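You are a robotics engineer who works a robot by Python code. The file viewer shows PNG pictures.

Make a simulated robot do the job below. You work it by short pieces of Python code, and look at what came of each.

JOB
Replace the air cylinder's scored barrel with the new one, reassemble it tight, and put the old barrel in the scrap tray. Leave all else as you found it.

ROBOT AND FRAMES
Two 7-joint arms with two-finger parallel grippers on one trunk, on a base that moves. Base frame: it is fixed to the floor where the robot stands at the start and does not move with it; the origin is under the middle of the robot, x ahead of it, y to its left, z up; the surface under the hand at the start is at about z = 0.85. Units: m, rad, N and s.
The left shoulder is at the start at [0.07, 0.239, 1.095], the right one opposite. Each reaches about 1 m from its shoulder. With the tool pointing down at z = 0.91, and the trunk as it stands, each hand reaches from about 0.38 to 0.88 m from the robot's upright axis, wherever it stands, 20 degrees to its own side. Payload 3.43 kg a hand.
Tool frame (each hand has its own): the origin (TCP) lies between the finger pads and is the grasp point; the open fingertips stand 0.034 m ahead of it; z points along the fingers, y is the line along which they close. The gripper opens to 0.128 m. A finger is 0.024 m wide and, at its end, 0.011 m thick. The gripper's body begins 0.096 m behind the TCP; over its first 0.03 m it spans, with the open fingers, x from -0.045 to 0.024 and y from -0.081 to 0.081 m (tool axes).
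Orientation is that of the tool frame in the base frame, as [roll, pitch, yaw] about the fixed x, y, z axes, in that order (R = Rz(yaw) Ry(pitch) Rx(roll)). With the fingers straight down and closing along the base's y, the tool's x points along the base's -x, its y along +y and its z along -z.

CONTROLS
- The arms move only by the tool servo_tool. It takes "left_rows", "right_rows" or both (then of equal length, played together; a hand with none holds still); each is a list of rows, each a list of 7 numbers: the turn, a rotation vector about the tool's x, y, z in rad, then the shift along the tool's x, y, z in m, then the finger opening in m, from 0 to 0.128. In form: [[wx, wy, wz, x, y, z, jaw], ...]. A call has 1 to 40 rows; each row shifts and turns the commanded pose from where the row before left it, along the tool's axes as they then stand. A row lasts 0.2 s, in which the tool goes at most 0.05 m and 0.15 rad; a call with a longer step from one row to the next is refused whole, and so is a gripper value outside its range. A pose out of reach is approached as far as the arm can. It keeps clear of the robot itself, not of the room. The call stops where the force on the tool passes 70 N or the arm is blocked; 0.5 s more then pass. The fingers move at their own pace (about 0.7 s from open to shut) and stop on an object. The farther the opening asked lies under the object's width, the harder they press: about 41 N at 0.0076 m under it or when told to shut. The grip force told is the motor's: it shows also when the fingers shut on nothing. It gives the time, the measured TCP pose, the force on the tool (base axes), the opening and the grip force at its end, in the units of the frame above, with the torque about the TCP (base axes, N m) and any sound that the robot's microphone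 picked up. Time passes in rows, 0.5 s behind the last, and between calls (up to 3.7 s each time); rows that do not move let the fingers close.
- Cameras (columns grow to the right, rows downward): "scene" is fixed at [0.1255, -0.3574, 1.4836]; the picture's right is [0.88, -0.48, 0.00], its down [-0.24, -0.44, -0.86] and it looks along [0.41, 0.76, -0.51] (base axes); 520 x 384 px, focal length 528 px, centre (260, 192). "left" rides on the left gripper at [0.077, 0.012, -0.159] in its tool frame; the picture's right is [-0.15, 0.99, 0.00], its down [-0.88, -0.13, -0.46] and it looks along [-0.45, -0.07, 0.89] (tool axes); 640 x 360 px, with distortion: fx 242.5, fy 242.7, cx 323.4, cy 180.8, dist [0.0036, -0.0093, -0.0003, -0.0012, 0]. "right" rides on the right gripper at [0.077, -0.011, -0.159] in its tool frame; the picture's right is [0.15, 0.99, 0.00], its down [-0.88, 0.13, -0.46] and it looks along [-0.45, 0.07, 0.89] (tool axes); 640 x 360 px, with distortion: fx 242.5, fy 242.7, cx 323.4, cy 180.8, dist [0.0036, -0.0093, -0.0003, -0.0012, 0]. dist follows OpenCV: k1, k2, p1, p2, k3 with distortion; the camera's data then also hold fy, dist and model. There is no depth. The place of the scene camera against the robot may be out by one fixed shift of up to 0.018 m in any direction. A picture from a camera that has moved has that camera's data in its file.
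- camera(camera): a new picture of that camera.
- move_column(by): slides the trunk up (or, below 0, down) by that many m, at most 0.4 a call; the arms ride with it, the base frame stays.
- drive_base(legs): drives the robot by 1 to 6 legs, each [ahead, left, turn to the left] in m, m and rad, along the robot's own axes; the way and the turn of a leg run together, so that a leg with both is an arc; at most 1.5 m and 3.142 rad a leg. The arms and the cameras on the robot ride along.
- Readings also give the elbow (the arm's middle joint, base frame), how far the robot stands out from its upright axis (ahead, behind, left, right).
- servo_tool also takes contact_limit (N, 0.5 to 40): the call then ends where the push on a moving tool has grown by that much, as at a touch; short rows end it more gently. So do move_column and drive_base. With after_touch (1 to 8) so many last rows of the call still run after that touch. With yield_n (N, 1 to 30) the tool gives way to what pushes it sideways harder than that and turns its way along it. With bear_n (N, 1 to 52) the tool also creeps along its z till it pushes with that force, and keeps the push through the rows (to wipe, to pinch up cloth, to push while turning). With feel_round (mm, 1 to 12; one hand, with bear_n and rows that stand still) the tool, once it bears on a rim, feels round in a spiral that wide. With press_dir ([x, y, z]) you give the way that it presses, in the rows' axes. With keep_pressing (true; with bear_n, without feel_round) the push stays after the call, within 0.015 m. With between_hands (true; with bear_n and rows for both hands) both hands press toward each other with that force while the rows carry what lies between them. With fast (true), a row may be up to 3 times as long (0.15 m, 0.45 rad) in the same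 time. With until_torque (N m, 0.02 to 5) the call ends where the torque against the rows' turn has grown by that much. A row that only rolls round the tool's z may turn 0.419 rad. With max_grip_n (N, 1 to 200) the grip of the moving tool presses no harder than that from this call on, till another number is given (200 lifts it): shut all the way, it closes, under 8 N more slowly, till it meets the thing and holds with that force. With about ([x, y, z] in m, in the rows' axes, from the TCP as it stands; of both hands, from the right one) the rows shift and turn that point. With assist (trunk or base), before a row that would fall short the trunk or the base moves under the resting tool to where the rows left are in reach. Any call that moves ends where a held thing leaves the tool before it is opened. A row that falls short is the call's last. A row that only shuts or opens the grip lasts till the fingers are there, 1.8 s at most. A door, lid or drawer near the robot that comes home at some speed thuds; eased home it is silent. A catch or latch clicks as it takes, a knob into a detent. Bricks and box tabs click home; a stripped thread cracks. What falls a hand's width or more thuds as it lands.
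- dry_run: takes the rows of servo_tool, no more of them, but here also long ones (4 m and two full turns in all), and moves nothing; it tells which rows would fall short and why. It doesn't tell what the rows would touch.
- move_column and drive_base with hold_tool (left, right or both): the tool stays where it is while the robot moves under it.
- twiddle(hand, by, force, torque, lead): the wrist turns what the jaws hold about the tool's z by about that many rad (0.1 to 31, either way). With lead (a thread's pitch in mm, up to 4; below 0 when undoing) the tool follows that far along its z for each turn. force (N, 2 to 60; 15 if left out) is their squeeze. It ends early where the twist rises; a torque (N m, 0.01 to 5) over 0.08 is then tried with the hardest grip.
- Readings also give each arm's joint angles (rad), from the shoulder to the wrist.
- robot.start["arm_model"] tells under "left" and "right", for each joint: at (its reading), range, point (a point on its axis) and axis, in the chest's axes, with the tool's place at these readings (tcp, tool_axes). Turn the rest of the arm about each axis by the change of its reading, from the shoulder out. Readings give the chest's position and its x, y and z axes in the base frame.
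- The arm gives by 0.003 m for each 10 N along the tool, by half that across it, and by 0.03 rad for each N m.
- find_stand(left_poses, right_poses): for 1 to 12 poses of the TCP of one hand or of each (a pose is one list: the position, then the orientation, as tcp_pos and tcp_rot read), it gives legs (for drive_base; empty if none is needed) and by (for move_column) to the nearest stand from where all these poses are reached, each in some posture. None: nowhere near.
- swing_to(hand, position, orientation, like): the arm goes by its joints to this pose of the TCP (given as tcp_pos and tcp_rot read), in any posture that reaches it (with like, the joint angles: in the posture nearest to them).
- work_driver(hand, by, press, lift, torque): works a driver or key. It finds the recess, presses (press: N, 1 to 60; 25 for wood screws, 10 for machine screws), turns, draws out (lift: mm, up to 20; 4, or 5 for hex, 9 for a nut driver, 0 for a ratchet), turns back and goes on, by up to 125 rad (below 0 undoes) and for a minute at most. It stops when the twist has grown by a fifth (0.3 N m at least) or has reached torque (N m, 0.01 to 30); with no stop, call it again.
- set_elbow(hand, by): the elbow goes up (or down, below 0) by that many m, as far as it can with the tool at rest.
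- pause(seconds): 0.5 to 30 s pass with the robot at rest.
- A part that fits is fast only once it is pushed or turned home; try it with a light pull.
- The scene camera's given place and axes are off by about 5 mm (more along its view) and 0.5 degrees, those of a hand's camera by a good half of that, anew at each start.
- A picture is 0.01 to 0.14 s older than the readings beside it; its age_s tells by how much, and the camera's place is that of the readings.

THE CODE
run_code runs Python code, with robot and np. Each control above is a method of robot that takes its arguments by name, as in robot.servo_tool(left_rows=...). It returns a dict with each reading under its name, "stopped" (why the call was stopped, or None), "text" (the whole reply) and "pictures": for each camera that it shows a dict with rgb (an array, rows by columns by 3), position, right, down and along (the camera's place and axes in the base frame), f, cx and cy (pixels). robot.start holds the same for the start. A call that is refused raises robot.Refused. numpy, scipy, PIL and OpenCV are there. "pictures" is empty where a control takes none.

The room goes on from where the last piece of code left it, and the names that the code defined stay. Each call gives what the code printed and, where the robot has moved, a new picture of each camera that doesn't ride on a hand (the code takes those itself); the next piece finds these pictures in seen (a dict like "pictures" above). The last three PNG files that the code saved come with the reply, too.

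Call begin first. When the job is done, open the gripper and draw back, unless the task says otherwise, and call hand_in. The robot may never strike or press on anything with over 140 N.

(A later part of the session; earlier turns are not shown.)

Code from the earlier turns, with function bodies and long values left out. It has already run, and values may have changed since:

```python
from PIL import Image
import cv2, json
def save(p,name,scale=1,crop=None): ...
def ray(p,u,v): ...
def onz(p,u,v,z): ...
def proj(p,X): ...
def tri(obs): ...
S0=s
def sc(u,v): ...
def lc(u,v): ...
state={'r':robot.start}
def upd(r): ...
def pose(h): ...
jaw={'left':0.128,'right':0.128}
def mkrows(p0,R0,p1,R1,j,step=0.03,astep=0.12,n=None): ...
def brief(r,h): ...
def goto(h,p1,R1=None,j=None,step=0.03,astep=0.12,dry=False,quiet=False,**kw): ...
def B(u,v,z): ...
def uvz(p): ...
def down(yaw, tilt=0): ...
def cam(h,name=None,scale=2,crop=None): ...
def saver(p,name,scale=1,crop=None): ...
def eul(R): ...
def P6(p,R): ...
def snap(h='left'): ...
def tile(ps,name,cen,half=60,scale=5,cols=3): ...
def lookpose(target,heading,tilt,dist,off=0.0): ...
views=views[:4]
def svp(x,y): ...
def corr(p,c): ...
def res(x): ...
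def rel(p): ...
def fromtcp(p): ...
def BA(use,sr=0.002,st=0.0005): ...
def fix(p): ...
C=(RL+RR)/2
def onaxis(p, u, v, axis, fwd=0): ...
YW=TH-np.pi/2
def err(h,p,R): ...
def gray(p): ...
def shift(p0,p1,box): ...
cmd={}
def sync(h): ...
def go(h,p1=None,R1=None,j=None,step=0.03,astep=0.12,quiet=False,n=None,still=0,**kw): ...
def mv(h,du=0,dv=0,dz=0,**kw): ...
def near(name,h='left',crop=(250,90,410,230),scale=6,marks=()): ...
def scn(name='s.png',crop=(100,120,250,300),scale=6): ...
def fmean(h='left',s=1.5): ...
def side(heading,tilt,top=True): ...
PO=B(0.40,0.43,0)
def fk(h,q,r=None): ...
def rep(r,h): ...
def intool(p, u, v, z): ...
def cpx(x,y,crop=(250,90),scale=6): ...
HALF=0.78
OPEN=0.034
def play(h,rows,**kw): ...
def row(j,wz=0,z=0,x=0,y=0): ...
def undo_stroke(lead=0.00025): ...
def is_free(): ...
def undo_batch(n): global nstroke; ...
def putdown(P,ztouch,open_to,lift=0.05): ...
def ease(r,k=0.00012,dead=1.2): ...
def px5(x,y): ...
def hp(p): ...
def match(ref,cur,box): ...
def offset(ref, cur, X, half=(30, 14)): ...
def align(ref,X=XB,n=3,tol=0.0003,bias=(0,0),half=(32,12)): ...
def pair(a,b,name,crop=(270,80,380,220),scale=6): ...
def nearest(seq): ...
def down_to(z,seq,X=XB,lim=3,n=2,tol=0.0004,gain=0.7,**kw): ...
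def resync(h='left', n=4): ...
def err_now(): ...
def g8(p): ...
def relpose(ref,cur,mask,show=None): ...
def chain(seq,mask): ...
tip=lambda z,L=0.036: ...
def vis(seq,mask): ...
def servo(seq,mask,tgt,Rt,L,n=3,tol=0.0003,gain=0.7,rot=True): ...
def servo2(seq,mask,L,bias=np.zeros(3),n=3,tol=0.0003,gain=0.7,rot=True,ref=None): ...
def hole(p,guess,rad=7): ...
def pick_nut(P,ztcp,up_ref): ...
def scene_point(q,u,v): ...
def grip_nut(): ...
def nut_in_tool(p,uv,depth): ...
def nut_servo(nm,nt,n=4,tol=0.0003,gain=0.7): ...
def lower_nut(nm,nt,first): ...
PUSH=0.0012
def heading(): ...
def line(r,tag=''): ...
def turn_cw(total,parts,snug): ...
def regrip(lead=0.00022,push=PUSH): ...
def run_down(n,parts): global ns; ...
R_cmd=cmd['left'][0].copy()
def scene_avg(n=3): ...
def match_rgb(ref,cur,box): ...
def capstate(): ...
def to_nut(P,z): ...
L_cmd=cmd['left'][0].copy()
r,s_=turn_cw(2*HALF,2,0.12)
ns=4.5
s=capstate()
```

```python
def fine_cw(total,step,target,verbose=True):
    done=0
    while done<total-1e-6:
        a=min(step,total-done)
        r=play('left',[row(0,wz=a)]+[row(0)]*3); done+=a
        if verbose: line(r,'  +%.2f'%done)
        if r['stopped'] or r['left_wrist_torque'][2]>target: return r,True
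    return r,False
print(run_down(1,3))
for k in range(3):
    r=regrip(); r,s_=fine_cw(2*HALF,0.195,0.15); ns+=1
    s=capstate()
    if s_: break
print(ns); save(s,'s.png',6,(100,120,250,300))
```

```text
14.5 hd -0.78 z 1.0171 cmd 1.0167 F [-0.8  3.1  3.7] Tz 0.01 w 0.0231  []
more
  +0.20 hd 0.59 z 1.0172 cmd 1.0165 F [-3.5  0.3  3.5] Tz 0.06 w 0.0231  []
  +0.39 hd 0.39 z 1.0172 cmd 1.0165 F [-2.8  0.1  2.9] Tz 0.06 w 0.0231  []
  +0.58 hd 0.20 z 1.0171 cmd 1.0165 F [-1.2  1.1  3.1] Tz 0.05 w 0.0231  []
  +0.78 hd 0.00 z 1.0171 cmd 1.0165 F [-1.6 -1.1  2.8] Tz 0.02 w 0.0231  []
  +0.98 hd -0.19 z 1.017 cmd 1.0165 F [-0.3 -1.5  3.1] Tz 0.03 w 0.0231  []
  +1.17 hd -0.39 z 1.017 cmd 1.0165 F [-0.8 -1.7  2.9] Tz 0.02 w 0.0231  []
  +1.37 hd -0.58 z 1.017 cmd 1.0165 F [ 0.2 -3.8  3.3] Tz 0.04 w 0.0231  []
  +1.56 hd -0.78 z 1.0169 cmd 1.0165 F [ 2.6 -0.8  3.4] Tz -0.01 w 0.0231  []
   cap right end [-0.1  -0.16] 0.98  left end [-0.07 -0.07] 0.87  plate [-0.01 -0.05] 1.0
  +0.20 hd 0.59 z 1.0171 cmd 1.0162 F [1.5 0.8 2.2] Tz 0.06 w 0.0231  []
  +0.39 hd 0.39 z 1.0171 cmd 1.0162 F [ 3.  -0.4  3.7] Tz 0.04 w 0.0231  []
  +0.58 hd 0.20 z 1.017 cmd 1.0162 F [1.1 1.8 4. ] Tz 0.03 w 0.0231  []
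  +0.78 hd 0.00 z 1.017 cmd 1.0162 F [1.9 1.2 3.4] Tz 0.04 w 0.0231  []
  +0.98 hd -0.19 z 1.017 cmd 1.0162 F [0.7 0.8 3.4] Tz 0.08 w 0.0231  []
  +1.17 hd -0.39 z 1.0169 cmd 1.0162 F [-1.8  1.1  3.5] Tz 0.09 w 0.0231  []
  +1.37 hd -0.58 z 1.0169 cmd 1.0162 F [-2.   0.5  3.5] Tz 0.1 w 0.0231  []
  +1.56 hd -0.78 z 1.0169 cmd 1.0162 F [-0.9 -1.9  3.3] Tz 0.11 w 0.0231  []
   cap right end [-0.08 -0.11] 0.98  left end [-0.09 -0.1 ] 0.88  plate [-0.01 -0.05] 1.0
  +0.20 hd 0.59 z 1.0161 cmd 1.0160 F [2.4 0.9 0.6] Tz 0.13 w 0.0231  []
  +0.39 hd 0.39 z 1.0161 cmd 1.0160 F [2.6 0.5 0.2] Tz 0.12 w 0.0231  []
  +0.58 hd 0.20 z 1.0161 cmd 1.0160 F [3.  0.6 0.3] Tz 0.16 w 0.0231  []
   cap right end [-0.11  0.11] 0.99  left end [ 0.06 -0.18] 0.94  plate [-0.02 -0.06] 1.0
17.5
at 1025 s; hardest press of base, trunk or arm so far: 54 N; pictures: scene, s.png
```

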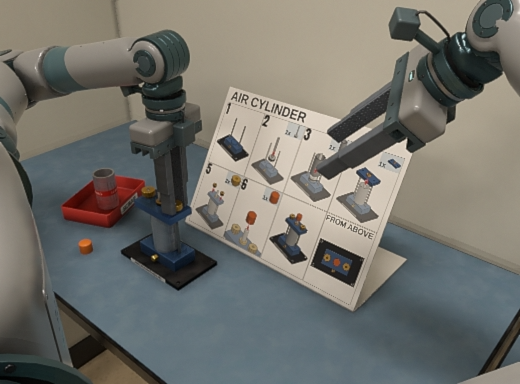

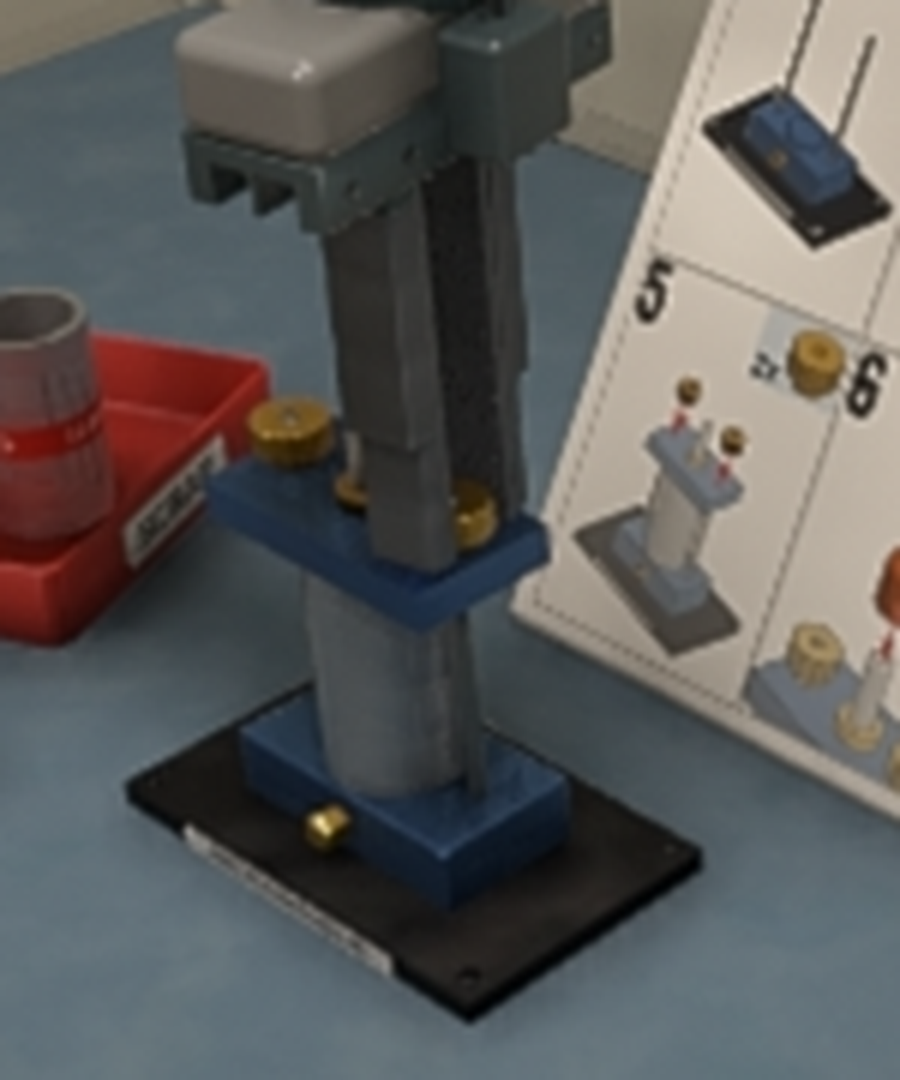

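```python
def tighten(P,target,strokes=2,step=0.13):
    to_nut(P,1.0172)
    r=go('left',R1=down(YW+HALF),j=OPEN,astep=0.14,still=2,quiet=True)
    r=play('left',[row(0),row(0),row(0,z=PUSH)])
    for k in range(strokes):
        if k: regrip(lead=0.0001)
        r,s_=fine_cw(2*HALF,step,target)
        if s_: break
    return capstate()
R_cmd=cmd['left'][0].copy()
L_cmd=L_cmd+B(0.0001,-0.0003,0)
s=tighten(L_cmd,0.22,strokes=1)
save(s,'s.png',6,(100,120,250,300))
```

```text
meas-cmd [-2.   1.6 -0.7] [ 4.   0.6 -0.6]
  +0.13 hd 0.65 z 1.0168 cmd 1.0160 F [-1.8  0.3  4. ] Tz 0.11 w 0.0237  []
  +0.26 hd 0.52 z 1.0168 cmd 1.0160 F [-3.2  1.1  3.1] Tz 0.08 w 0.0237  []
  +0.39 hd 0.39 z 1.0168 cmd 1.0160 F [-2.7  0.8  0.4] Tz 0.09 w 0.0237  []
  +0.52 hd 0.26 z 1.0168 cmd 1.0160 F [-2.5  0.2  0.5] Tz 0.1 w 0.0237  []
  +0.65 hd 0.13 z 1.0168 cmd 1.0160 F [-3.   0.6  0.3] Tz 0.12 w 0.0237  []
  +0.78 hd 0.00 z 1.0167 cmd 1.0160 F [-0.9  1.7  3.4] Tz 0.06 w 0.0237  []
  +0.91 hd -0.13 z 1.0167 cmd 1.0160 F [-2.7  1.4  3.8] Tz 0.12 w 0.0237  []
  +1.04 hd -0.26 z 1.0164 cmd 1.0160 F [ 2.5 -0.3  1. ] Tz 0.13 w 0.0237  []
  +1.17 hd -0.39 z 1.0164 cmd 1.0160 F [-0.4 -0.5  2.6] Tz 0.18 w 0.0237  []
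  +1.30 hd -0.52 z 1.0164 cmd 1.0160 F [ 2.7 -0.6  1.3] Tz 0.05 w 0.0233  []
  +1.43 hd -0.65 z 1.0164 cmd 1.0160 F [ 1.7 -2.3  0.7] Tz 0.16 w 0.023  []
  +1.56 hd -0.78 z 1.0163 cmd 1.0160 F [ 3.4 -1.3  1.1] Tz 0.16 w 0.023  []
   cap right end [-0.08 -0.03] 0.99  left end [-0.22  0.16] 0.84  plate [-0.02 -0.05] 1.0
at 1045 s; hardest press of base, trunk or arm so far: 54 N; pictures: scene, s.png
```

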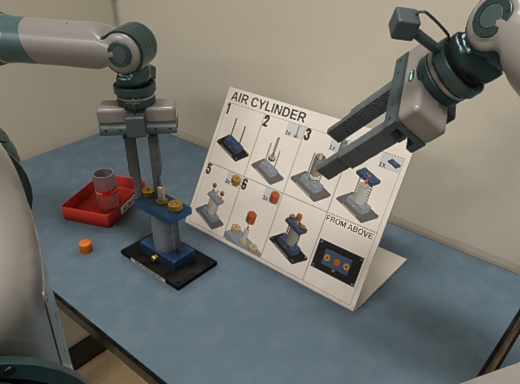

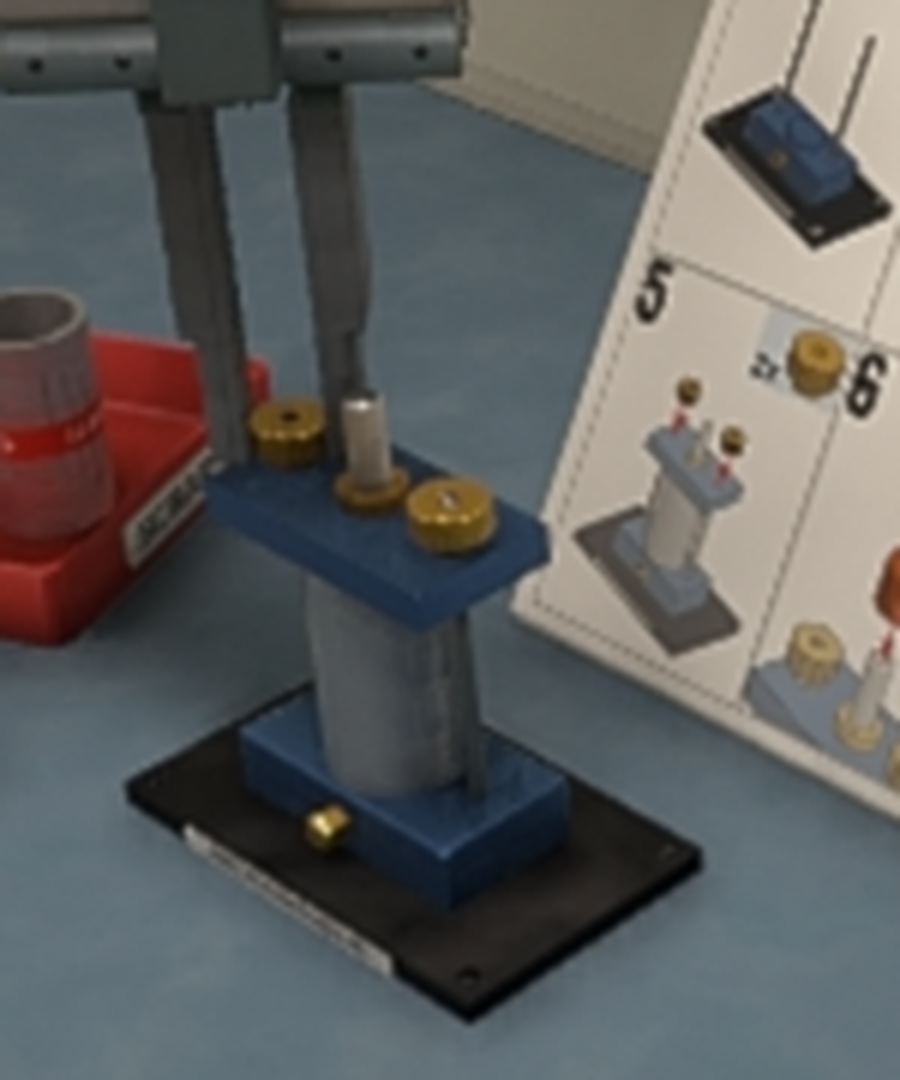

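```python
regrip(lead=0.0001)
pa=snap()
r,s_=fine_cw(0.52,0.13,0.25); pb=snap()
if not s_: r,s_=fine_cw(0.52,0.13,0.25)
pc=snap()
def strip(ps,name,crop=(303,143,347,187),scale=11):
    w=(crop[2]-crop[0])*scale; h=(crop[3]-crop[1])*scale; T=Image.new('RGB',(w*len(ps),h))
    for i,x in enumerate(ps): T.paste(Image.fromarray(x['rgb']).crop(crop).resize((w,h),Image.BICUBIC),(i*w,0))
    T.save(name)
strip([pa,pb,pc],'a.png'); capstate();
```

```text
+0.13 hd 0.65 z 1.0168 cmd 1.0159 F [-0.1 -3.1  2.1] Tz 0.19 w 0.023  []
  +0.26 hd 0.52 z 1.0168 cmd 1.0159 F [-0.2 -2.5  2.8] Tz 0.17 w 0.023  []
  +0.39 hd 0.39 z 1.0167 cmd 1.0159 F [ 0.  -1.9  3.8] Tz 0.2 w 0.023  []
  +0.52 hd 0.26 z 1.0167 cmd 1.0159 F [-0.1 -2.5  2.6] Tz 0.16 w 0.023  []
  +0.13 hd 0.13 z 1.0167 cmd 1.0159 F [ 0.2 -3.6  4. ] Tz 0.18 w 0.023  []
  +0.26 hd 0.00 z 1.0166 cmd 1.0159 F [ 1.5 -3.4  2.9] Tz 0.21 w 0.023  []
  +0.39 hd -0.13 z 1.0166 cmd 1.0159 F [ 0.7 -2.9  2.3] Tz 0.21 w 0.023  []
  +0.52 hd -0.26 z 1.0166 cmd 1.0159 F [ 1.6 -2.6  2.8] Tz 0.15 w 0.0233  []
   cap right end [-0.13 -0.04] 0.99  left end [-1.04  1.  ] 0.75  plate [-0.   -0.05] 1.0
at 1056 s; hardest press of base, trunk or arm so far: 54 N; pictures: scene, a.png
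```

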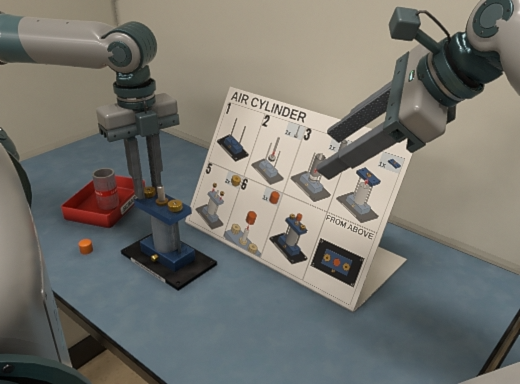

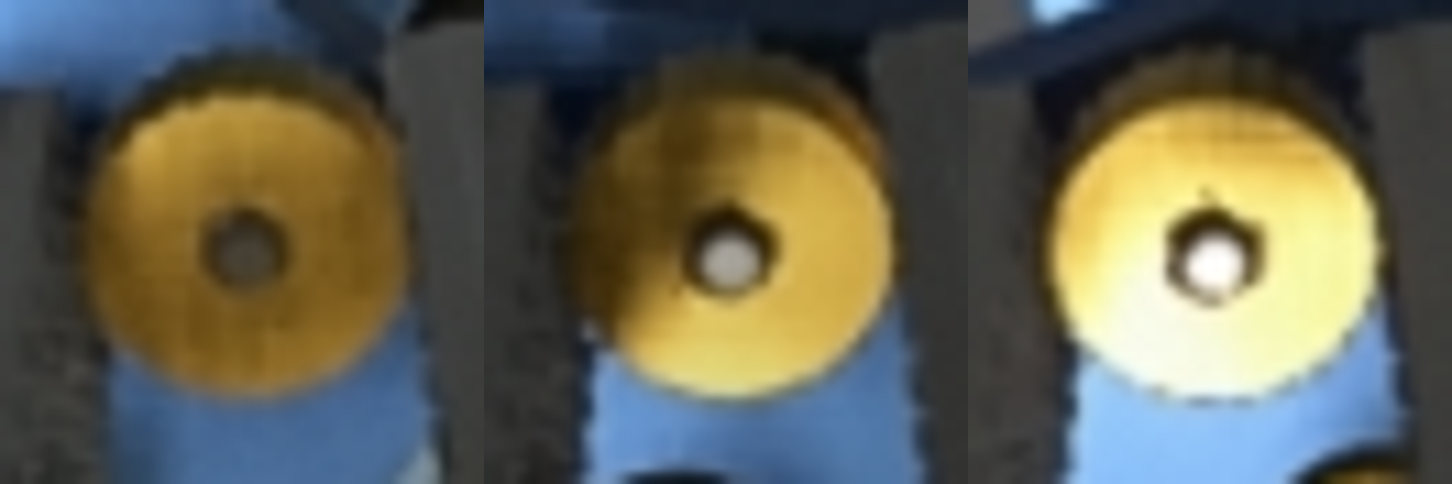

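```python
r,s_=fine_cw(0.52,0.13,0.3)
s=tighten(R_cmd,0.32,strokes=1)
if state['r']['left_wrist_torque'][2]<0.3:
    regrip(lead=0.0001); r,s_=fine_cw(1.04,0.13,0.32); s=capstate()
save(s,'s.png',6,(100,120,250,300))
```

```text
+0.13 hd -0.39 z 1.0165 cmd 1.0159 F [ 1.2 -3.3  4.1] Tz 0.22 w 0.0233  []
  +0.26 hd -0.52 z 1.0165 cmd 1.0159 F [ 1.7 -2.3  3.7] Tz 0.27 w 0.0233  []
  +0.39 hd -0.65 z 1.0165 cmd 1.0159 F [ 1.7 -4.4  2.5] Tz 0.21 w 0.0233  []
  +0.52 hd -0.78 z 1.0165 cmd 1.0159 F [ 1.4 -3.9  4.1] Tz 0.26 w 0.0233  []
   meas-cmd [-0.9  0.1 -0.6] [ 0.  -2.6  0.4]
  +0.13 hd 0.65 z 1.0168 cmd 1.0160 F [-0.1 -1.1  2. ] Tz 0.23 w 0.0231  []
  +0.26 hd 0.52 z 1.0168 cmd 1.0160 F [0.2 2.9 3.3] Tz 0.24 w 0.0231  []
  +0.39 hd 0.39 z 1.0168 cmd 1.0160 F [0.9 2.5 3.8] Tz 0.25 w 0.0231  []
  +0.52 hd 0.26 z 1.0168 cmd 1.0160 F [1.3 1.2 3.4] Tz 0.25 w 0.0231  []
  +0.65 hd 0.13 z 1.0167 cmd 1.0160 F [2.4 0.2 3.4] Tz 0.26 w 0.0231  []
  +0.78 hd 0.00 z 1.0167 cmd 1.0160 F [2.2 0.1 3.1] Tz 0.24 w 0.0231  []
  +0.91 hd -0.13 z 1.017 cmd 1.0160 F [ 2.6 -0.4  3.6] Tz 0.34 w 0.0234  []
   cap right end [-0.22  0.19] 0.99  left end [-0.05 -0.13] 0.9  plate [-0.02 -0.05] 1.0
at 1076 s; hardest press of base, trunk or arm so far: 54 N; pictures: scene, s.png
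```

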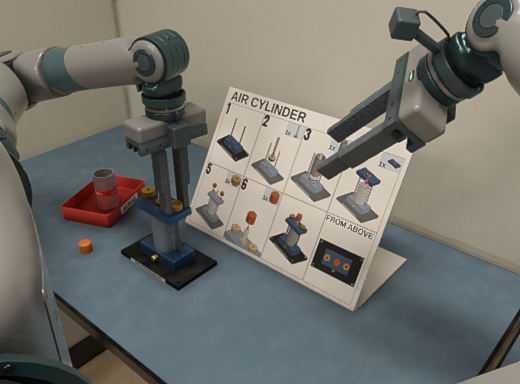

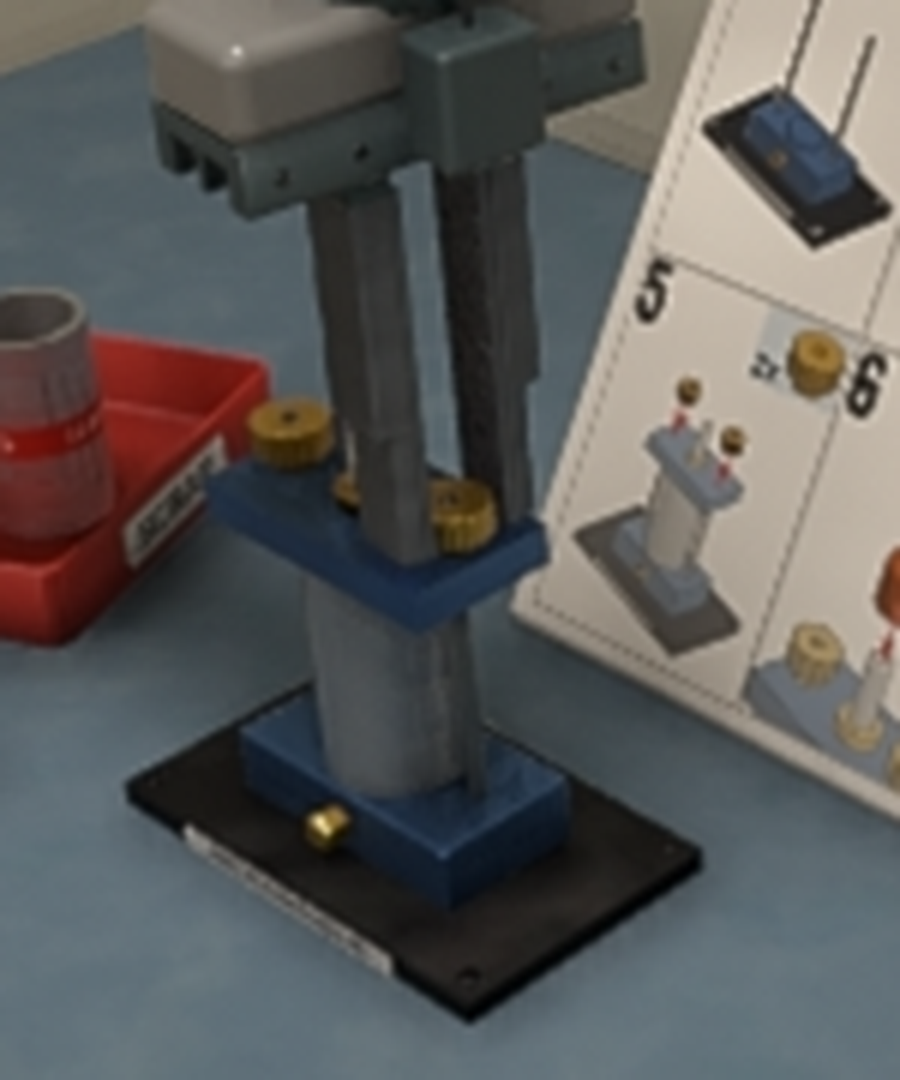

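```python
pa=snap()
r,s_=fine_cw(0.65,0.05,0.45); pb=snap()
print(fmean()); strip([pa,pb],'a.png'); s=capstate()
```

```text
+0.05 hd -0.18 z 1.017 cmd 1.0160 F [ 3.3 -1.   3.3] Tz 0.24 w 0.0234  []
  +0.10 hd -0.23 z 1.017 cmd 1.0160 F [2.1 5.  0. ] Tz 0.29 w 0.0234  []
  +0.15 hd -0.28 z 1.0169 cmd 1.0160 F [2.6 4.1 0.1] Tz 0.28 w 0.0234  []
  +0.20 hd -0.33 z 1.0169 cmd 1.0160 F [3.8 2.1 0.5] Tz 0.31 w 0.0234  []
  +0.25 hd -0.38 z 1.0169 cmd 1.0160 F [3.5 2.  0.8] Tz 0.22 w 0.0234  []
  +0.30 hd -0.43 z 1.0169 cmd 1.0160 F [4.5 1.6 4.2] Tz 0.29 w 0.0235  []
  +0.35 hd -0.48 z 1.0169 cmd 1.0160 F [4.  2.5 0.3] Tz 0.26 w 0.0235  []
  +0.40 hd -0.53 z 1.0169 cmd 1.0160 F [ 3.3  0.6 -0.4] Tz 0.33 w 0.0235  []
  +0.45 hd -0.58 z 1.0169 cmd 1.0160 F [ 3.5  0.7 -0.1] Tz 0.29 w 0.0235  []
  +0.50 hd -0.63 z 1.0164 cmd 1.0160 F [ 1.1 -0.7  1.9] Tz 0.29 w 0.0237  []
  +0.55 hd -0.68 z 1.0163 cmd 1.0160 F [ 1.6 -0.6  2.7] Tz 0.24 w 0.0236  []
  +0.60 hd -0.73 z 1.0163 cmd 1.0160 F [ 1.9 -0.6  2. ] Tz 0.19 w 0.0237  []
  +0.65 hd -0.78 z 1.0163 cmd 1.0160 F [ 0.6 -0.7  3.5] Tz 0.19 w 0.0237  []
(array([ 1.1949, -1.0873,  2.8   ]), array([-0.0433,  0.0269,  0.12  ]))
   cap right end [-0.16  0.03] 0.98  left end [-0.09 -0.11] 0.88  plate [-0.02 -0.06] 1.0
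at 1090 s; hardest press of base, trunk or arm so far: 54 N; pictures: scene, a.png
```

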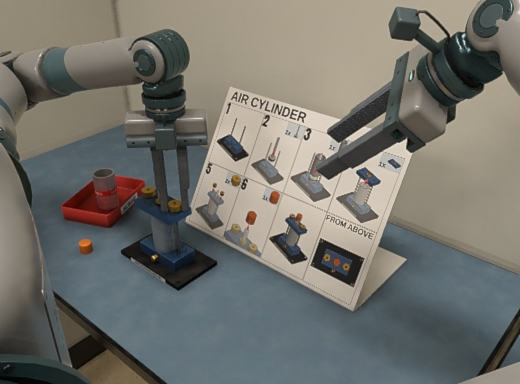

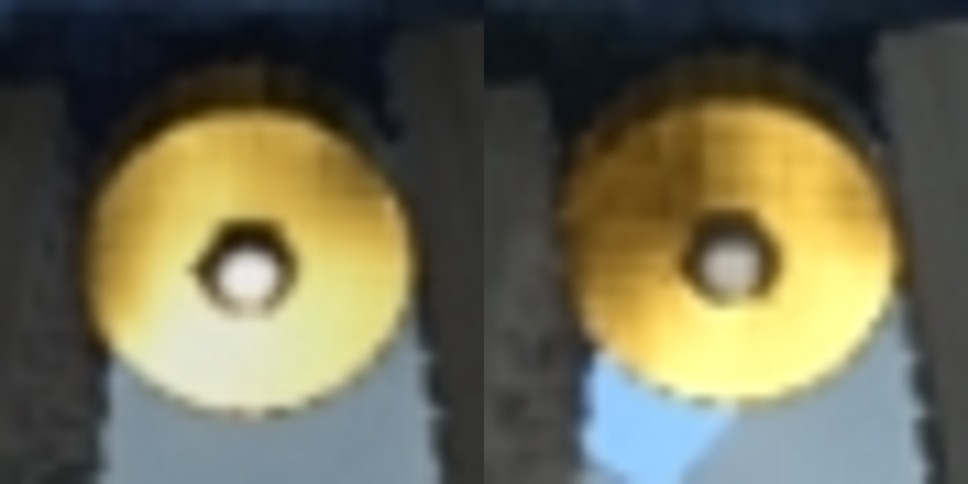

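```python
def avgsnap(n=4):
    ps=[snap() for i in range(n)]; z=dict(ps[0]); z['rgb']=np.mean([p['rgb'] for p in ps],0).round().astype(np.uint8); return z
def hexphase(p,guess=(325,166)):
    g=gray(p); th=np.linspace(0,2*np.pi,120,endpoint=False); rs=np.arange(2.6,7.5,0.1)
    u,v=guess
    # outer outline for the centre
    rgb=p['rgb'].astype(np.float32); yel=np.clip((rgb[...,0]-rgb[...,2])/(rgb[...,0]+rgb[...,2]+20),0,1)
    yy,xx=np.mgrid[0:360,0:640]; m=np.hypot(xx-u,yy-v)<8
    lvl=cv2.GaussianBlur(rgb[...,0]-rgb[...,2],(0,0),0.3); w=(lvl<0.45*np.median(lvl[(np.hypot(xx-u,yy-v)>7)&(np.hypot(xx-u,yy-v)<10)]))&m
    u,v=xx[w].mean(),yy[w].mean()
    X=(u+np.outer(rs,np.cos(th))).astype(np.float32); Y=(v+0.94*np.outer(rs,np.sin(th))).astype(np.float32)
    P=cv2.remap(g,X,Y,cv2.INTER_CUBIC); P=P/P[-8:].mean(0)
    prof=(1-np.clip(P[8:],0,1)).sum(0)*0.1
    c=(prof*np.exp(-6j*th)).mean()
    return round(float(np.degrees(-np.angle(c))/6),1),round(float(abs(c)),3)
def look0():
    r=play('left',[row(0,z=-PUSH),row(0),row(OPEN)]) if jaw['left']==0 else None
    go('left',R1=down(YW+0.1),astep=0.14,quiet=True); go('left',R1=down(YW),still=2,quiet=True)
    p=avgsnap(); print('hex phase',hexphase(p)); return p
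H=[look0()]
for hd in (0.0,0.13,0.26,0.39):
    go('left',R1=down(YW+hd),still=2,quiet=True); r=play('left',[row(0),row(0),row(0)]); print(hd,r['left_grip_width'],r['left_wrist_torque'][2]); play('left',[row(OPEN)])
H.append(look0()); strip(H,'a.png')
```

```text
hex phase (19.2, 0.025)
0.0 0.0233 0.03
0.13 0.0236 0.0
0.26 0.0236 0.04
0.39 0.0233 -0.01
hex phase (10.7, 0.026)
at 1106 s; hardest press of base, trunk or arm so far: 54 N; pictures: scene, a.png
```

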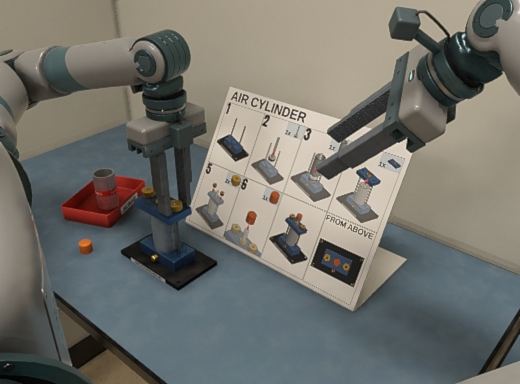

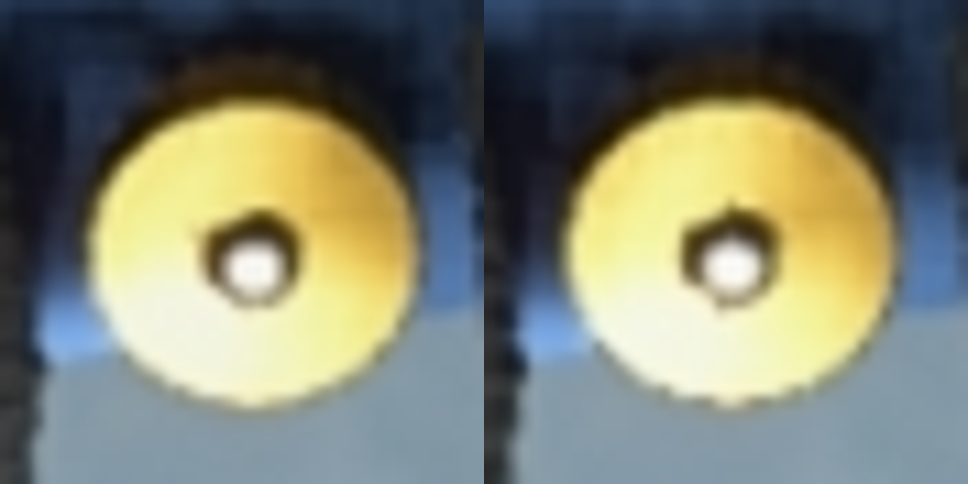

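```python
def nut_polar(p,depth=0.0235,guess=(325,166)):
    # fit the top face's centre in the tool frame, then unwrap the rim
    q=fix(p); rgb=p['rgb'].astype(np.float32); g=gray(p)
    uv=hole(p,guess,7)
    c=nut_in_tool(p,uv,depth)
    th=np.linspace(0,2*np.pi,360,endpoint=False)
    out=[]
    for rad,dz in [(0.0108,0),(0.0112,0),(0.0116,0),(0.012,0),(0.0124,0),(0.012,0.002),(0.012,0.004),(0.012,0.006),(0.012,0.008)]:
        P=c+np.stack([rad*np.cos(th),rad*np.sin(th),0*th+dz],1); uvs=proj(q,p['tcp']+P@p['R'].T).astype(np.float32)
        out.append(cv2.remap(np.log(g+15),uvs[None,:,0],uvs[None,:,1],cv2.INTER_CUBIC)[0])
    return np.array(out)
from scipy.ndimage import gaussian_filter1d
def spec(p):
    P=nut_polar(p); P=P-gaussian_filter1d(P,6,axis=1,mode='wrap'); return P,np.fft.rfft(P,axis=1)
for x in H+[pa,pb]:
    P,Fq=spec(x); a=abs(Fq[:5].sum(0)); k=np.argsort(-a[12:60])[:4]+12; print(k,a[k].round(1),np.degrees(np.angle(Fq[:5].sum(0)[k])).round(0))
go('left',R1=down(YW+HALF),astep=0.14,still=2,quiet=True); x=avgsnap()
P,Fq=spec(x); a=abs(Fq[:5].sum(0)); k=np.argsort(-a[12:60])[:4]+12; print(k,a[k].round(1))
strip([H[0],x],'a.png',scale=14)
```

```text
[22 23 21 14] [12.3  8.   7.6  5.9] [-18.  10. -27.   7.]
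[22 21 23 25] [19.1 17.  10.9  8.5] [-37. -51. -20. 123.]
[17 15 28 16] [10.1  8.6  8.1  7.7] [ -92. -128.   11. -118.]
[16 25 19 17] [13.2 12.8 10.9 10.9] [ 51. 109.  52.  93.]
[23 22 21 26] [29.3 26.1 17.6 16.8]
at 1107 s; hardest press of base, trunk or arm so far: 54 N; pictures: scene, a.png
```

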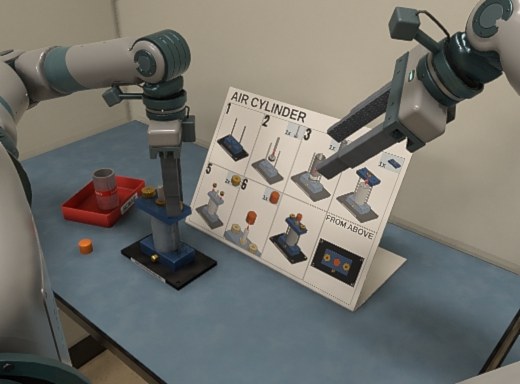

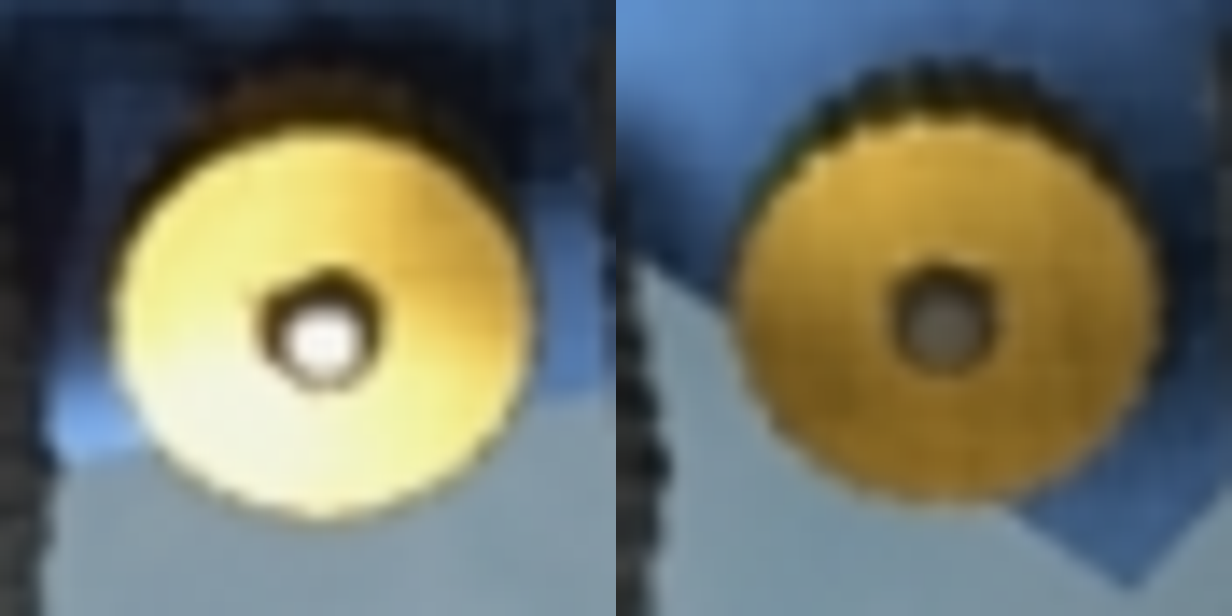

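```python
def rim(p):
    P=nut_polar(p); P=P-gaussian_filter1d(P,5,axis=1,mode='wrap'); P=gaussian_filter1d(P,1.2,axis=1,mode='wrap'); return P[1:4].mean(0)
def tracked_cw(n,step,target,name='a.png'):
    rows=[]; th=np.radians(np.arange(360)); win=np.clip(np.cos(th),0,1)**1
    for i in range(n+1):
        if i: r=play('left',[row(0,wz=step)]+[row(0)]*2)
        else: r=state['r']
        p=avgsnap(2); a=rim(p); c=(a*win*np.exp(-23j*th)).sum(); rows.append(np.roll(a,180))
        print('%.2f hd %.3f Tz %.2f w %.4f teeth phase %.1f deg amp %.1f'%(i*step,(np.arctan2(-p['R'][1,0],-p['R'][0,0])-YW),r['left_wrist_torque'][2],r['left_grip_width'],np.degrees(-np.angle(c))/23,abs(c)))
        if r['stopped'] or r['left_wrist_torque'][2]>target: break
    A=np.array(rows); A=A/A.std(1,keepdims=True); im=np.clip(128+A*50,0,255).astype(np.uint8)
    Image.fromarray(im).resize((1440,len(rows)*30),Image.NEAREST).save(name)
r=play('left',[row(0),row(0),row(0,z=PUSH),row(0),row(0)])
tracked_cw(14,0.04,0.55)
```

```text
0.00 hd 0.781 Tz -0.02 w 0.0236 teeth phase 1.5 deg amp 3.3
0.04 hd 0.739 Tz 0.18 w 0.0236 teeth phase -0.3 deg amp 3.6
0.08 hd 0.706 Tz 0.24 w 0.0236 teeth phase -1.4 deg amp 2.4
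0.12 hd 0.670 Tz 0.21 w 0.0236 teeth phase -4.1 deg amp 2.7
0.16 hd 0.627 Tz 0.16 w 0.0235 teeth phase -6.0 deg amp 2.8
0.20 hd 0.582 Tz 0.08 w 0.0234 teeth phase 6.9 deg amp 3.3
0.24 hd 0.544 Tz 0.05 w 0.0236 teeth phase 4.6 deg amp 3.9
0.28 hd 0.503 Tz 0.15 w 0.0235 teeth phase 1.7 deg amp 2.9
0.32 hd 0.465 Tz 0.22 w 0.0232 teeth phase -0.8 deg amp 1.9
0.36 hd 0.431 Tz 0.22 w 0.0232 teeth phase -1.6 deg amp 1.9
0.40 hd 0.391 Tz 0.37 w 0.0233 teeth phase -2.6 deg amp 1.2
0.44 hd 0.352 Tz 0.36 w 0.0233 teeth phase -4.8 deg amp 0.7
0.48 hd 0.312 Tz 0.36 w 0.0234 teeth phase -0.1 deg amp 0.3
0.52 hd 0.272 Tz 0.31 w 0.0234 teeth phase -3.9 deg amp 1.6
0.56 hd 0.234 Tz 0.32 w 0.0234 teeth phase -4.3 deg amp 1.4
at 1119 s; hardest press of base, trunk or arm so far: 54 N; pictures: scene, a.png
```

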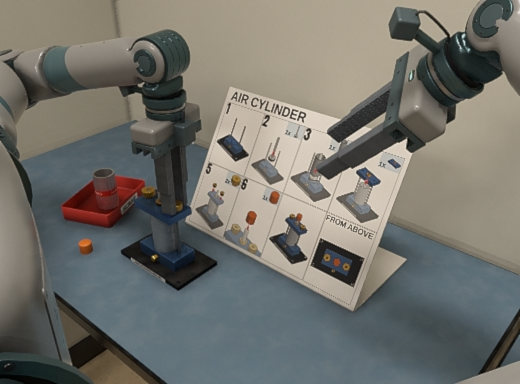

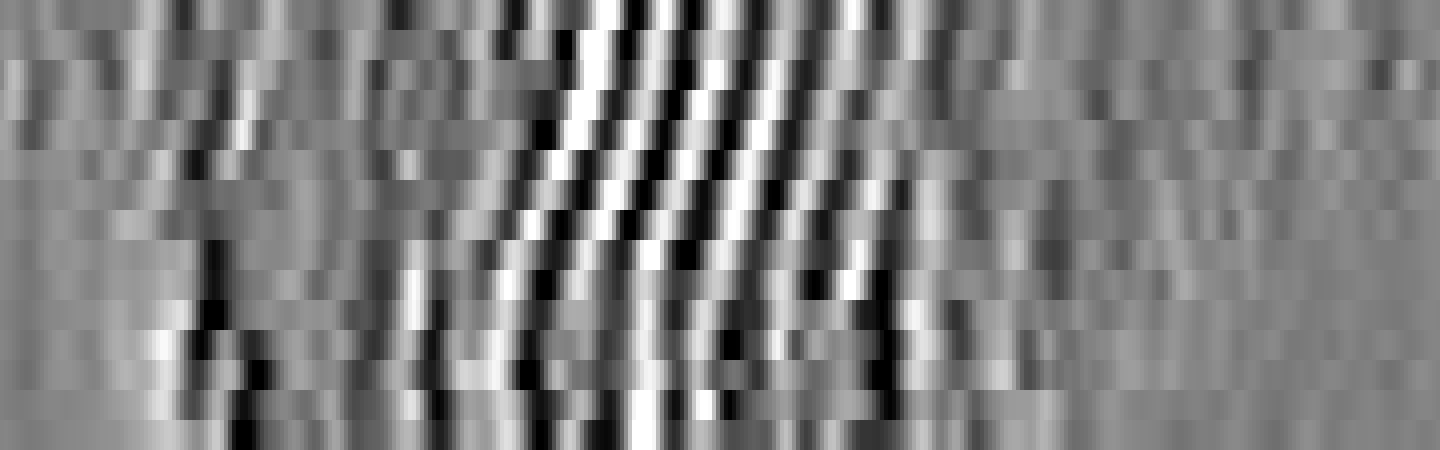

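```python
tracked_cw(20,0.05,0.44)
s=capstate()
```

```text
0.00 hd 0.234 Tz 0.32 w 0.0234 teeth phase -4.4 deg amp 1.4
0.05 hd 0.183 Tz 0.42 w 0.0234 teeth phase -2.5 deg amp 0.4
0.10 hd 0.131 Tz 0.35 w 0.0234 teeth phase -6.2 deg amp 0.3
0.15 hd 0.081 Tz 0.30 w 0.0236 teeth phase 5.9 deg amp 1.0
0.20 hd 0.030 Tz 0.30 w 0.0237 teeth phase 4.2 deg amp 1.3
0.25 hd -0.021 Tz 0.26 w 0.0239 teeth phase 1.3 deg amp 1.0
0.30 hd -0.075 Tz 0.24 w 0.0239 teeth phase -3.0 deg amp 0.8
0.35 hd -0.122 Tz 0.15 w 0.0235 teeth phase -4.6 deg amp 0.3
0.40 hd -0.176 Tz 0.15 w 0.0234 teeth phase 7.5 deg amp 1.4
0.45 hd -0.229 Tz 0.05 w 0.0235 teeth phase 5.0 deg amp 0.8
0.50 hd -0.275 Tz 0.11 w 0.0234 teeth phase 4.2 deg amp 1.6
0.55 hd -0.323 Tz 0.19 w 0.0231 teeth phase -1.8 deg amp 1.2
0.60 hd -0.367 Tz 0.27 w 0.0231 teeth phase -1.7 deg amp 1.1
0.65 hd -0.415 Tz 0.36 w 0.0232 teeth phase -5.6 deg amp 0.1
0.70 hd -0.471 Tz 0.40 w 0.0233 teeth phase -6.7 deg amp 0.2
0.75 hd -0.515 Tz 0.30 w 0.0237 teeth phase 6.8 deg amp 0.9
0.80 hd -0.570 Tz 0.37 w 0.0237 teeth phase 6.7 deg amp 0.9
0.85 hd -0.621 Tz 0.29 w 0.0238 teeth phase 5.3 deg amp 1.4
0.90 hd -0.668 Tz 0.24 w 0.0238 teeth phase 6.5 deg amp 0.1
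0.95 hd -0.721 Tz 0.23 w 0.0238 teeth phase 2.3 deg amp 1.5
1.00 hd -0.771 Tz 0.14 w 0.0238 teeth phase -1.7 deg amp 0.7
   cap right end [-0.25  0.07] 0.98  left end [ 0.   -0.13] 0.9  plate [-0.03 -0.06] 1.0
at 1134 s; hardest press of base, trunk or arm so far: 54 N; pictures: scene, a.png
```

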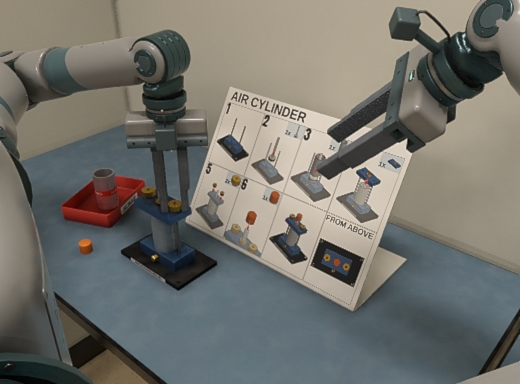

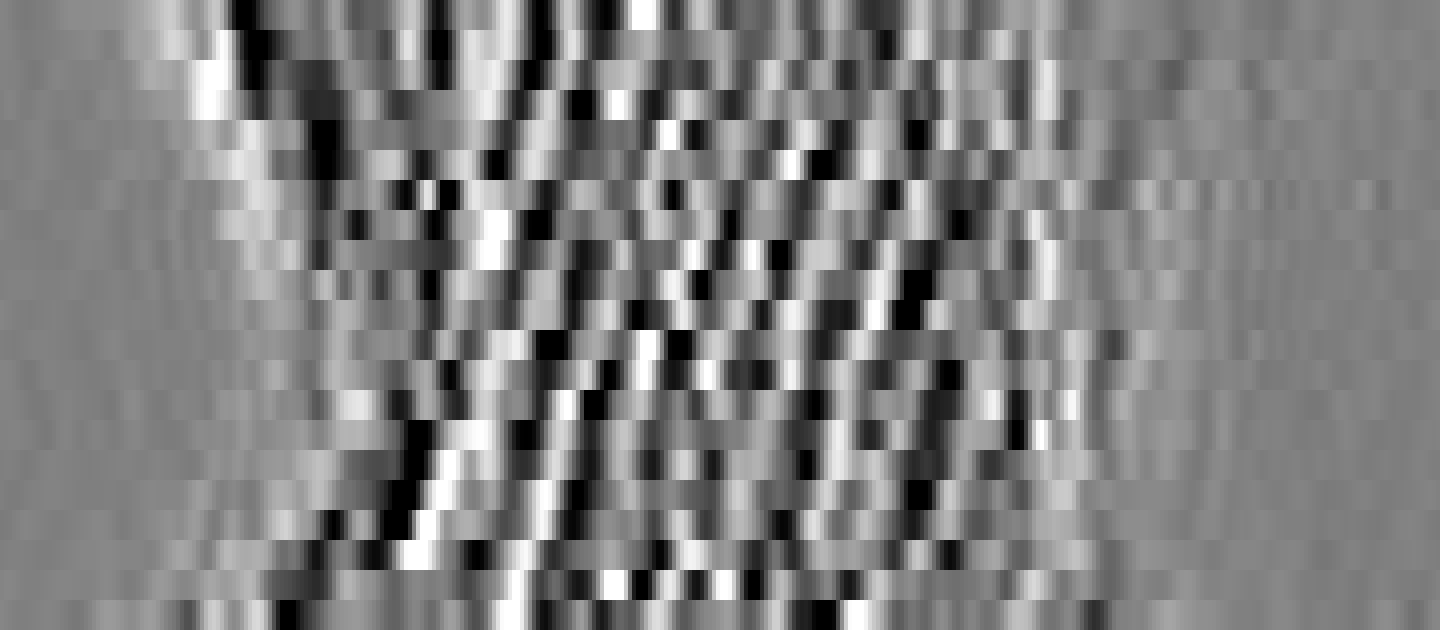

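```python
to_nut(L_cmd,1.0172)
r=go('left',R1=down(YW+HALF),j=OPEN,astep=0.14,still=2,quiet=True)
r=play('left',[row(0),row(0),row(0,z=PUSH),row(0),row(0)])
tracked_cw(30,0.052,0.5)
s=capstate()
```

```text
meas-cmd [-1.2  2.  -0.3] [-2.   3.6  1.4]
0.00 hd 0.780 Tz 0.06 w 0.0235 teeth phase -4.3 deg amp 3.0
0.05 hd 0.740 Tz 0.40 w 0.0235 teeth phase -4.3 deg amp 2.6
0.10 hd 0.692 Tz 0.40 w 0.0235 teeth phase -4.5 deg amp 2.4
0.16 hd 0.638 Tz 0.42 w 0.0235 teeth phase -4.8 deg amp 2.2
0.21 hd 0.581 Tz 0.36 w 0.0236 teeth phase 6.8 deg amp 1.9
0.26 hd 0.527 Tz 0.25 w 0.0237 teeth phase 4.7 deg amp 2.0
0.31 hd 0.477 Tz 0.25 w 0.0237 teeth phase 3.9 deg amp 0.7
0.36 hd 0.430 Tz 0.20 w 0.0238 teeth phase 2.1 deg amp 0.9
0.42 hd 0.369 Tz 0.16 w 0.0236 teeth phase 1.3 deg amp 0.2
0.47 hd 0.320 Tz 0.12 w 0.0235 teeth phase -7.0 deg amp 0.8
0.52 hd 0.264 Tz 0.09 w 0.0232 teeth phase 4.8 deg amp 0.2
0.57 hd 0.213 Tz 0.10 w 0.0234 teeth phase 3.3 deg amp 0.1
0.62 hd 0.163 Tz 0.12 w 0.0231 teeth phase 3.3 deg amp 0.6
0.68 hd 0.116 Tz 0.28 w 0.0231 teeth phase 6.9 deg amp 0.1
0.73 hd 0.066 Tz 0.32 w 0.0230 teeth phase 5.1 deg amp 0.5
0.78 hd 0.008 Tz 0.35 w 0.0231 teeth phase 3.5 deg amp 0.1
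0.83 hd -0.039 Tz 0.33 w 0.0231 teeth phase -6.1 deg amp 0.8
0.88 hd -0.095 Tz 0.32 w 0.0233 teeth phase 3.4 deg amp 0.5
0.94 hd -0.149 Tz 0.19 w 0.0234 teeth phase 0.8 deg amp 0.4
0.99 hd -0.197 Tz 0.29 w 0.0234 teeth phase 2.1 deg amp 0.4
1.04 hd -0.250 Tz 0.25 w 0.0234 teeth phase -2.2 deg amp 1.2
1.09 hd -0.302 Tz 0.19 w 0.0234 teeth phase -5.6 deg amp 1.0
1.14 hd -0.359 Tz 0.15 w 0.0233 teeth phase 7.0 deg amp 1.0
1.20 hd -0.409 Tz 0.09 w 0.0235 teeth phase 3.5 deg amp 1.1
1.25 hd -0.463 Tz 0.10 w 0.0232 teeth phase 1.8 deg amp 1.2
1.30 hd -0.514 Tz 0.21 w 0.0230 teeth phase -0.7 deg amp 1.0
1.35 hd -0.563 Tz 0.27 w 0.0230 teeth phase -3.7 deg amp 1.6
1.40 hd -0.611 Tz 0.31 w 0.0231 teeth phase -5.7 deg amp 0.8
1.46 hd -0.667 Tz 0.38 w 0.0232 teeth phase -5.8 deg amp 0.6
1.51 hd -0.715 Tz 0.34 w 0.0234 teeth phase -6.9 deg amp 1.1
1.56 hd -0.768 Tz 0.32 w 0.0236 teeth phase 6.1 deg amp 1.6
   cap right end [-0.21  0.14] 0.99  left end [-0.24  0.15] 0.83  plate [-0.01 -0.03] 1.0
at 1167 s; hardest press of base, trunk or arm so far: 54 N; pictures: scene, a.png
```

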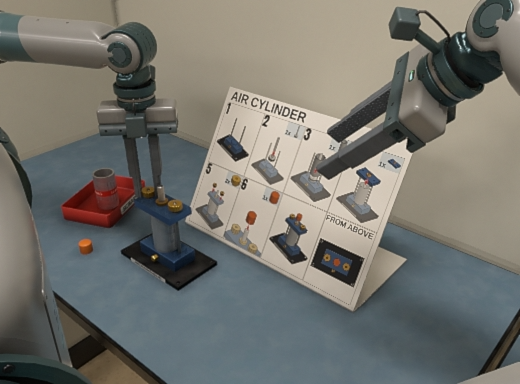

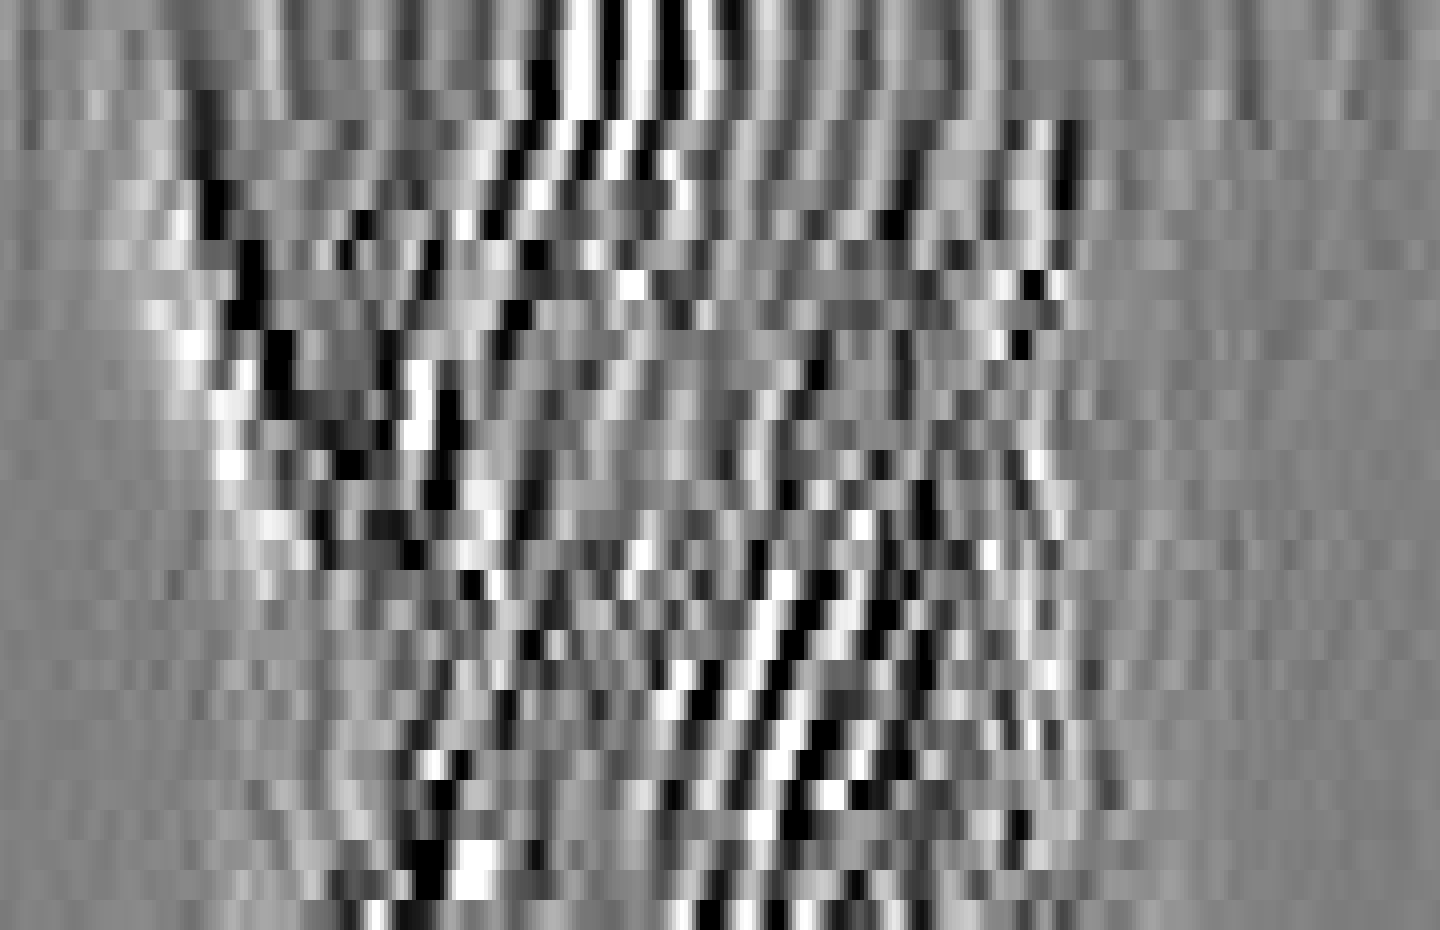

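```python
r=play('left',[row(0,z=-PUSH),row(0),row(0),row(0.036)])
r=go('left',R1=down(YW),quiet=True)
r=go('left',np.r_[cmd['left'][0][:2],1.07],step=0.012,quiet=True)
r=go('left',C+[0,0,1.09],down(YW)); TOP2=snap()
r=go('left',PO+[0,0,1.09],down(YW),j=0.045)
s=scene_avg(5)
for nm,box in [('right nut',(167,198,184,213)),('left nut',(140,185,153,198)),('cap right',(182,211,195,219)),('cap near corner',(162,214,178,222)),('block',(166,250,197,272)),('plate',(118,244,135,260))]:
    print(nm,*match_rgb(S0,s,box))
pair(S0,s,'a.png',crop=(125,172,200,240),scale=9)
pair(views[0],TOP2,'b.png',crop=(285,80,365,190),scale=8)
```

```text
t 1172.3 stop: None uvz [0.487  0.2847 1.0901] cmd [0.4883 0.2841 1.09  ] hd-YW 0.002 zax [-0.0036 -0.    ] F [-0.3  0.1  0.1] T [ 0.01 -0.01  0.01] w 0.0356 gf 0.1 elbow z 1.20 
t 1174.0 stop: None uvz [0.3984 0.4312 1.0903] cmd [0.4  0.43 1.09] hd-YW 0.002 zax [-0.0036 -0.004 ] F [-0.5 -0.2 -0.7] T [0.03 0.02 0.03] w 0.0444 gf 0.0 elbow z 1.35 
right nut [ 0.08 -0.01] 0.96
left nut [-0.1  -0.06] 0.97
cap right [-0.2 -0. ] 0.98
cap near corner [-0.21  0.04] 0.89
block [-0.19  0.07] 0.98
plate [-0.02 -0.05] 1.0
at 1174 s; hardest press of base, trunk or arm so far: 54 N; pictures: scene, a.png, b.png
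```

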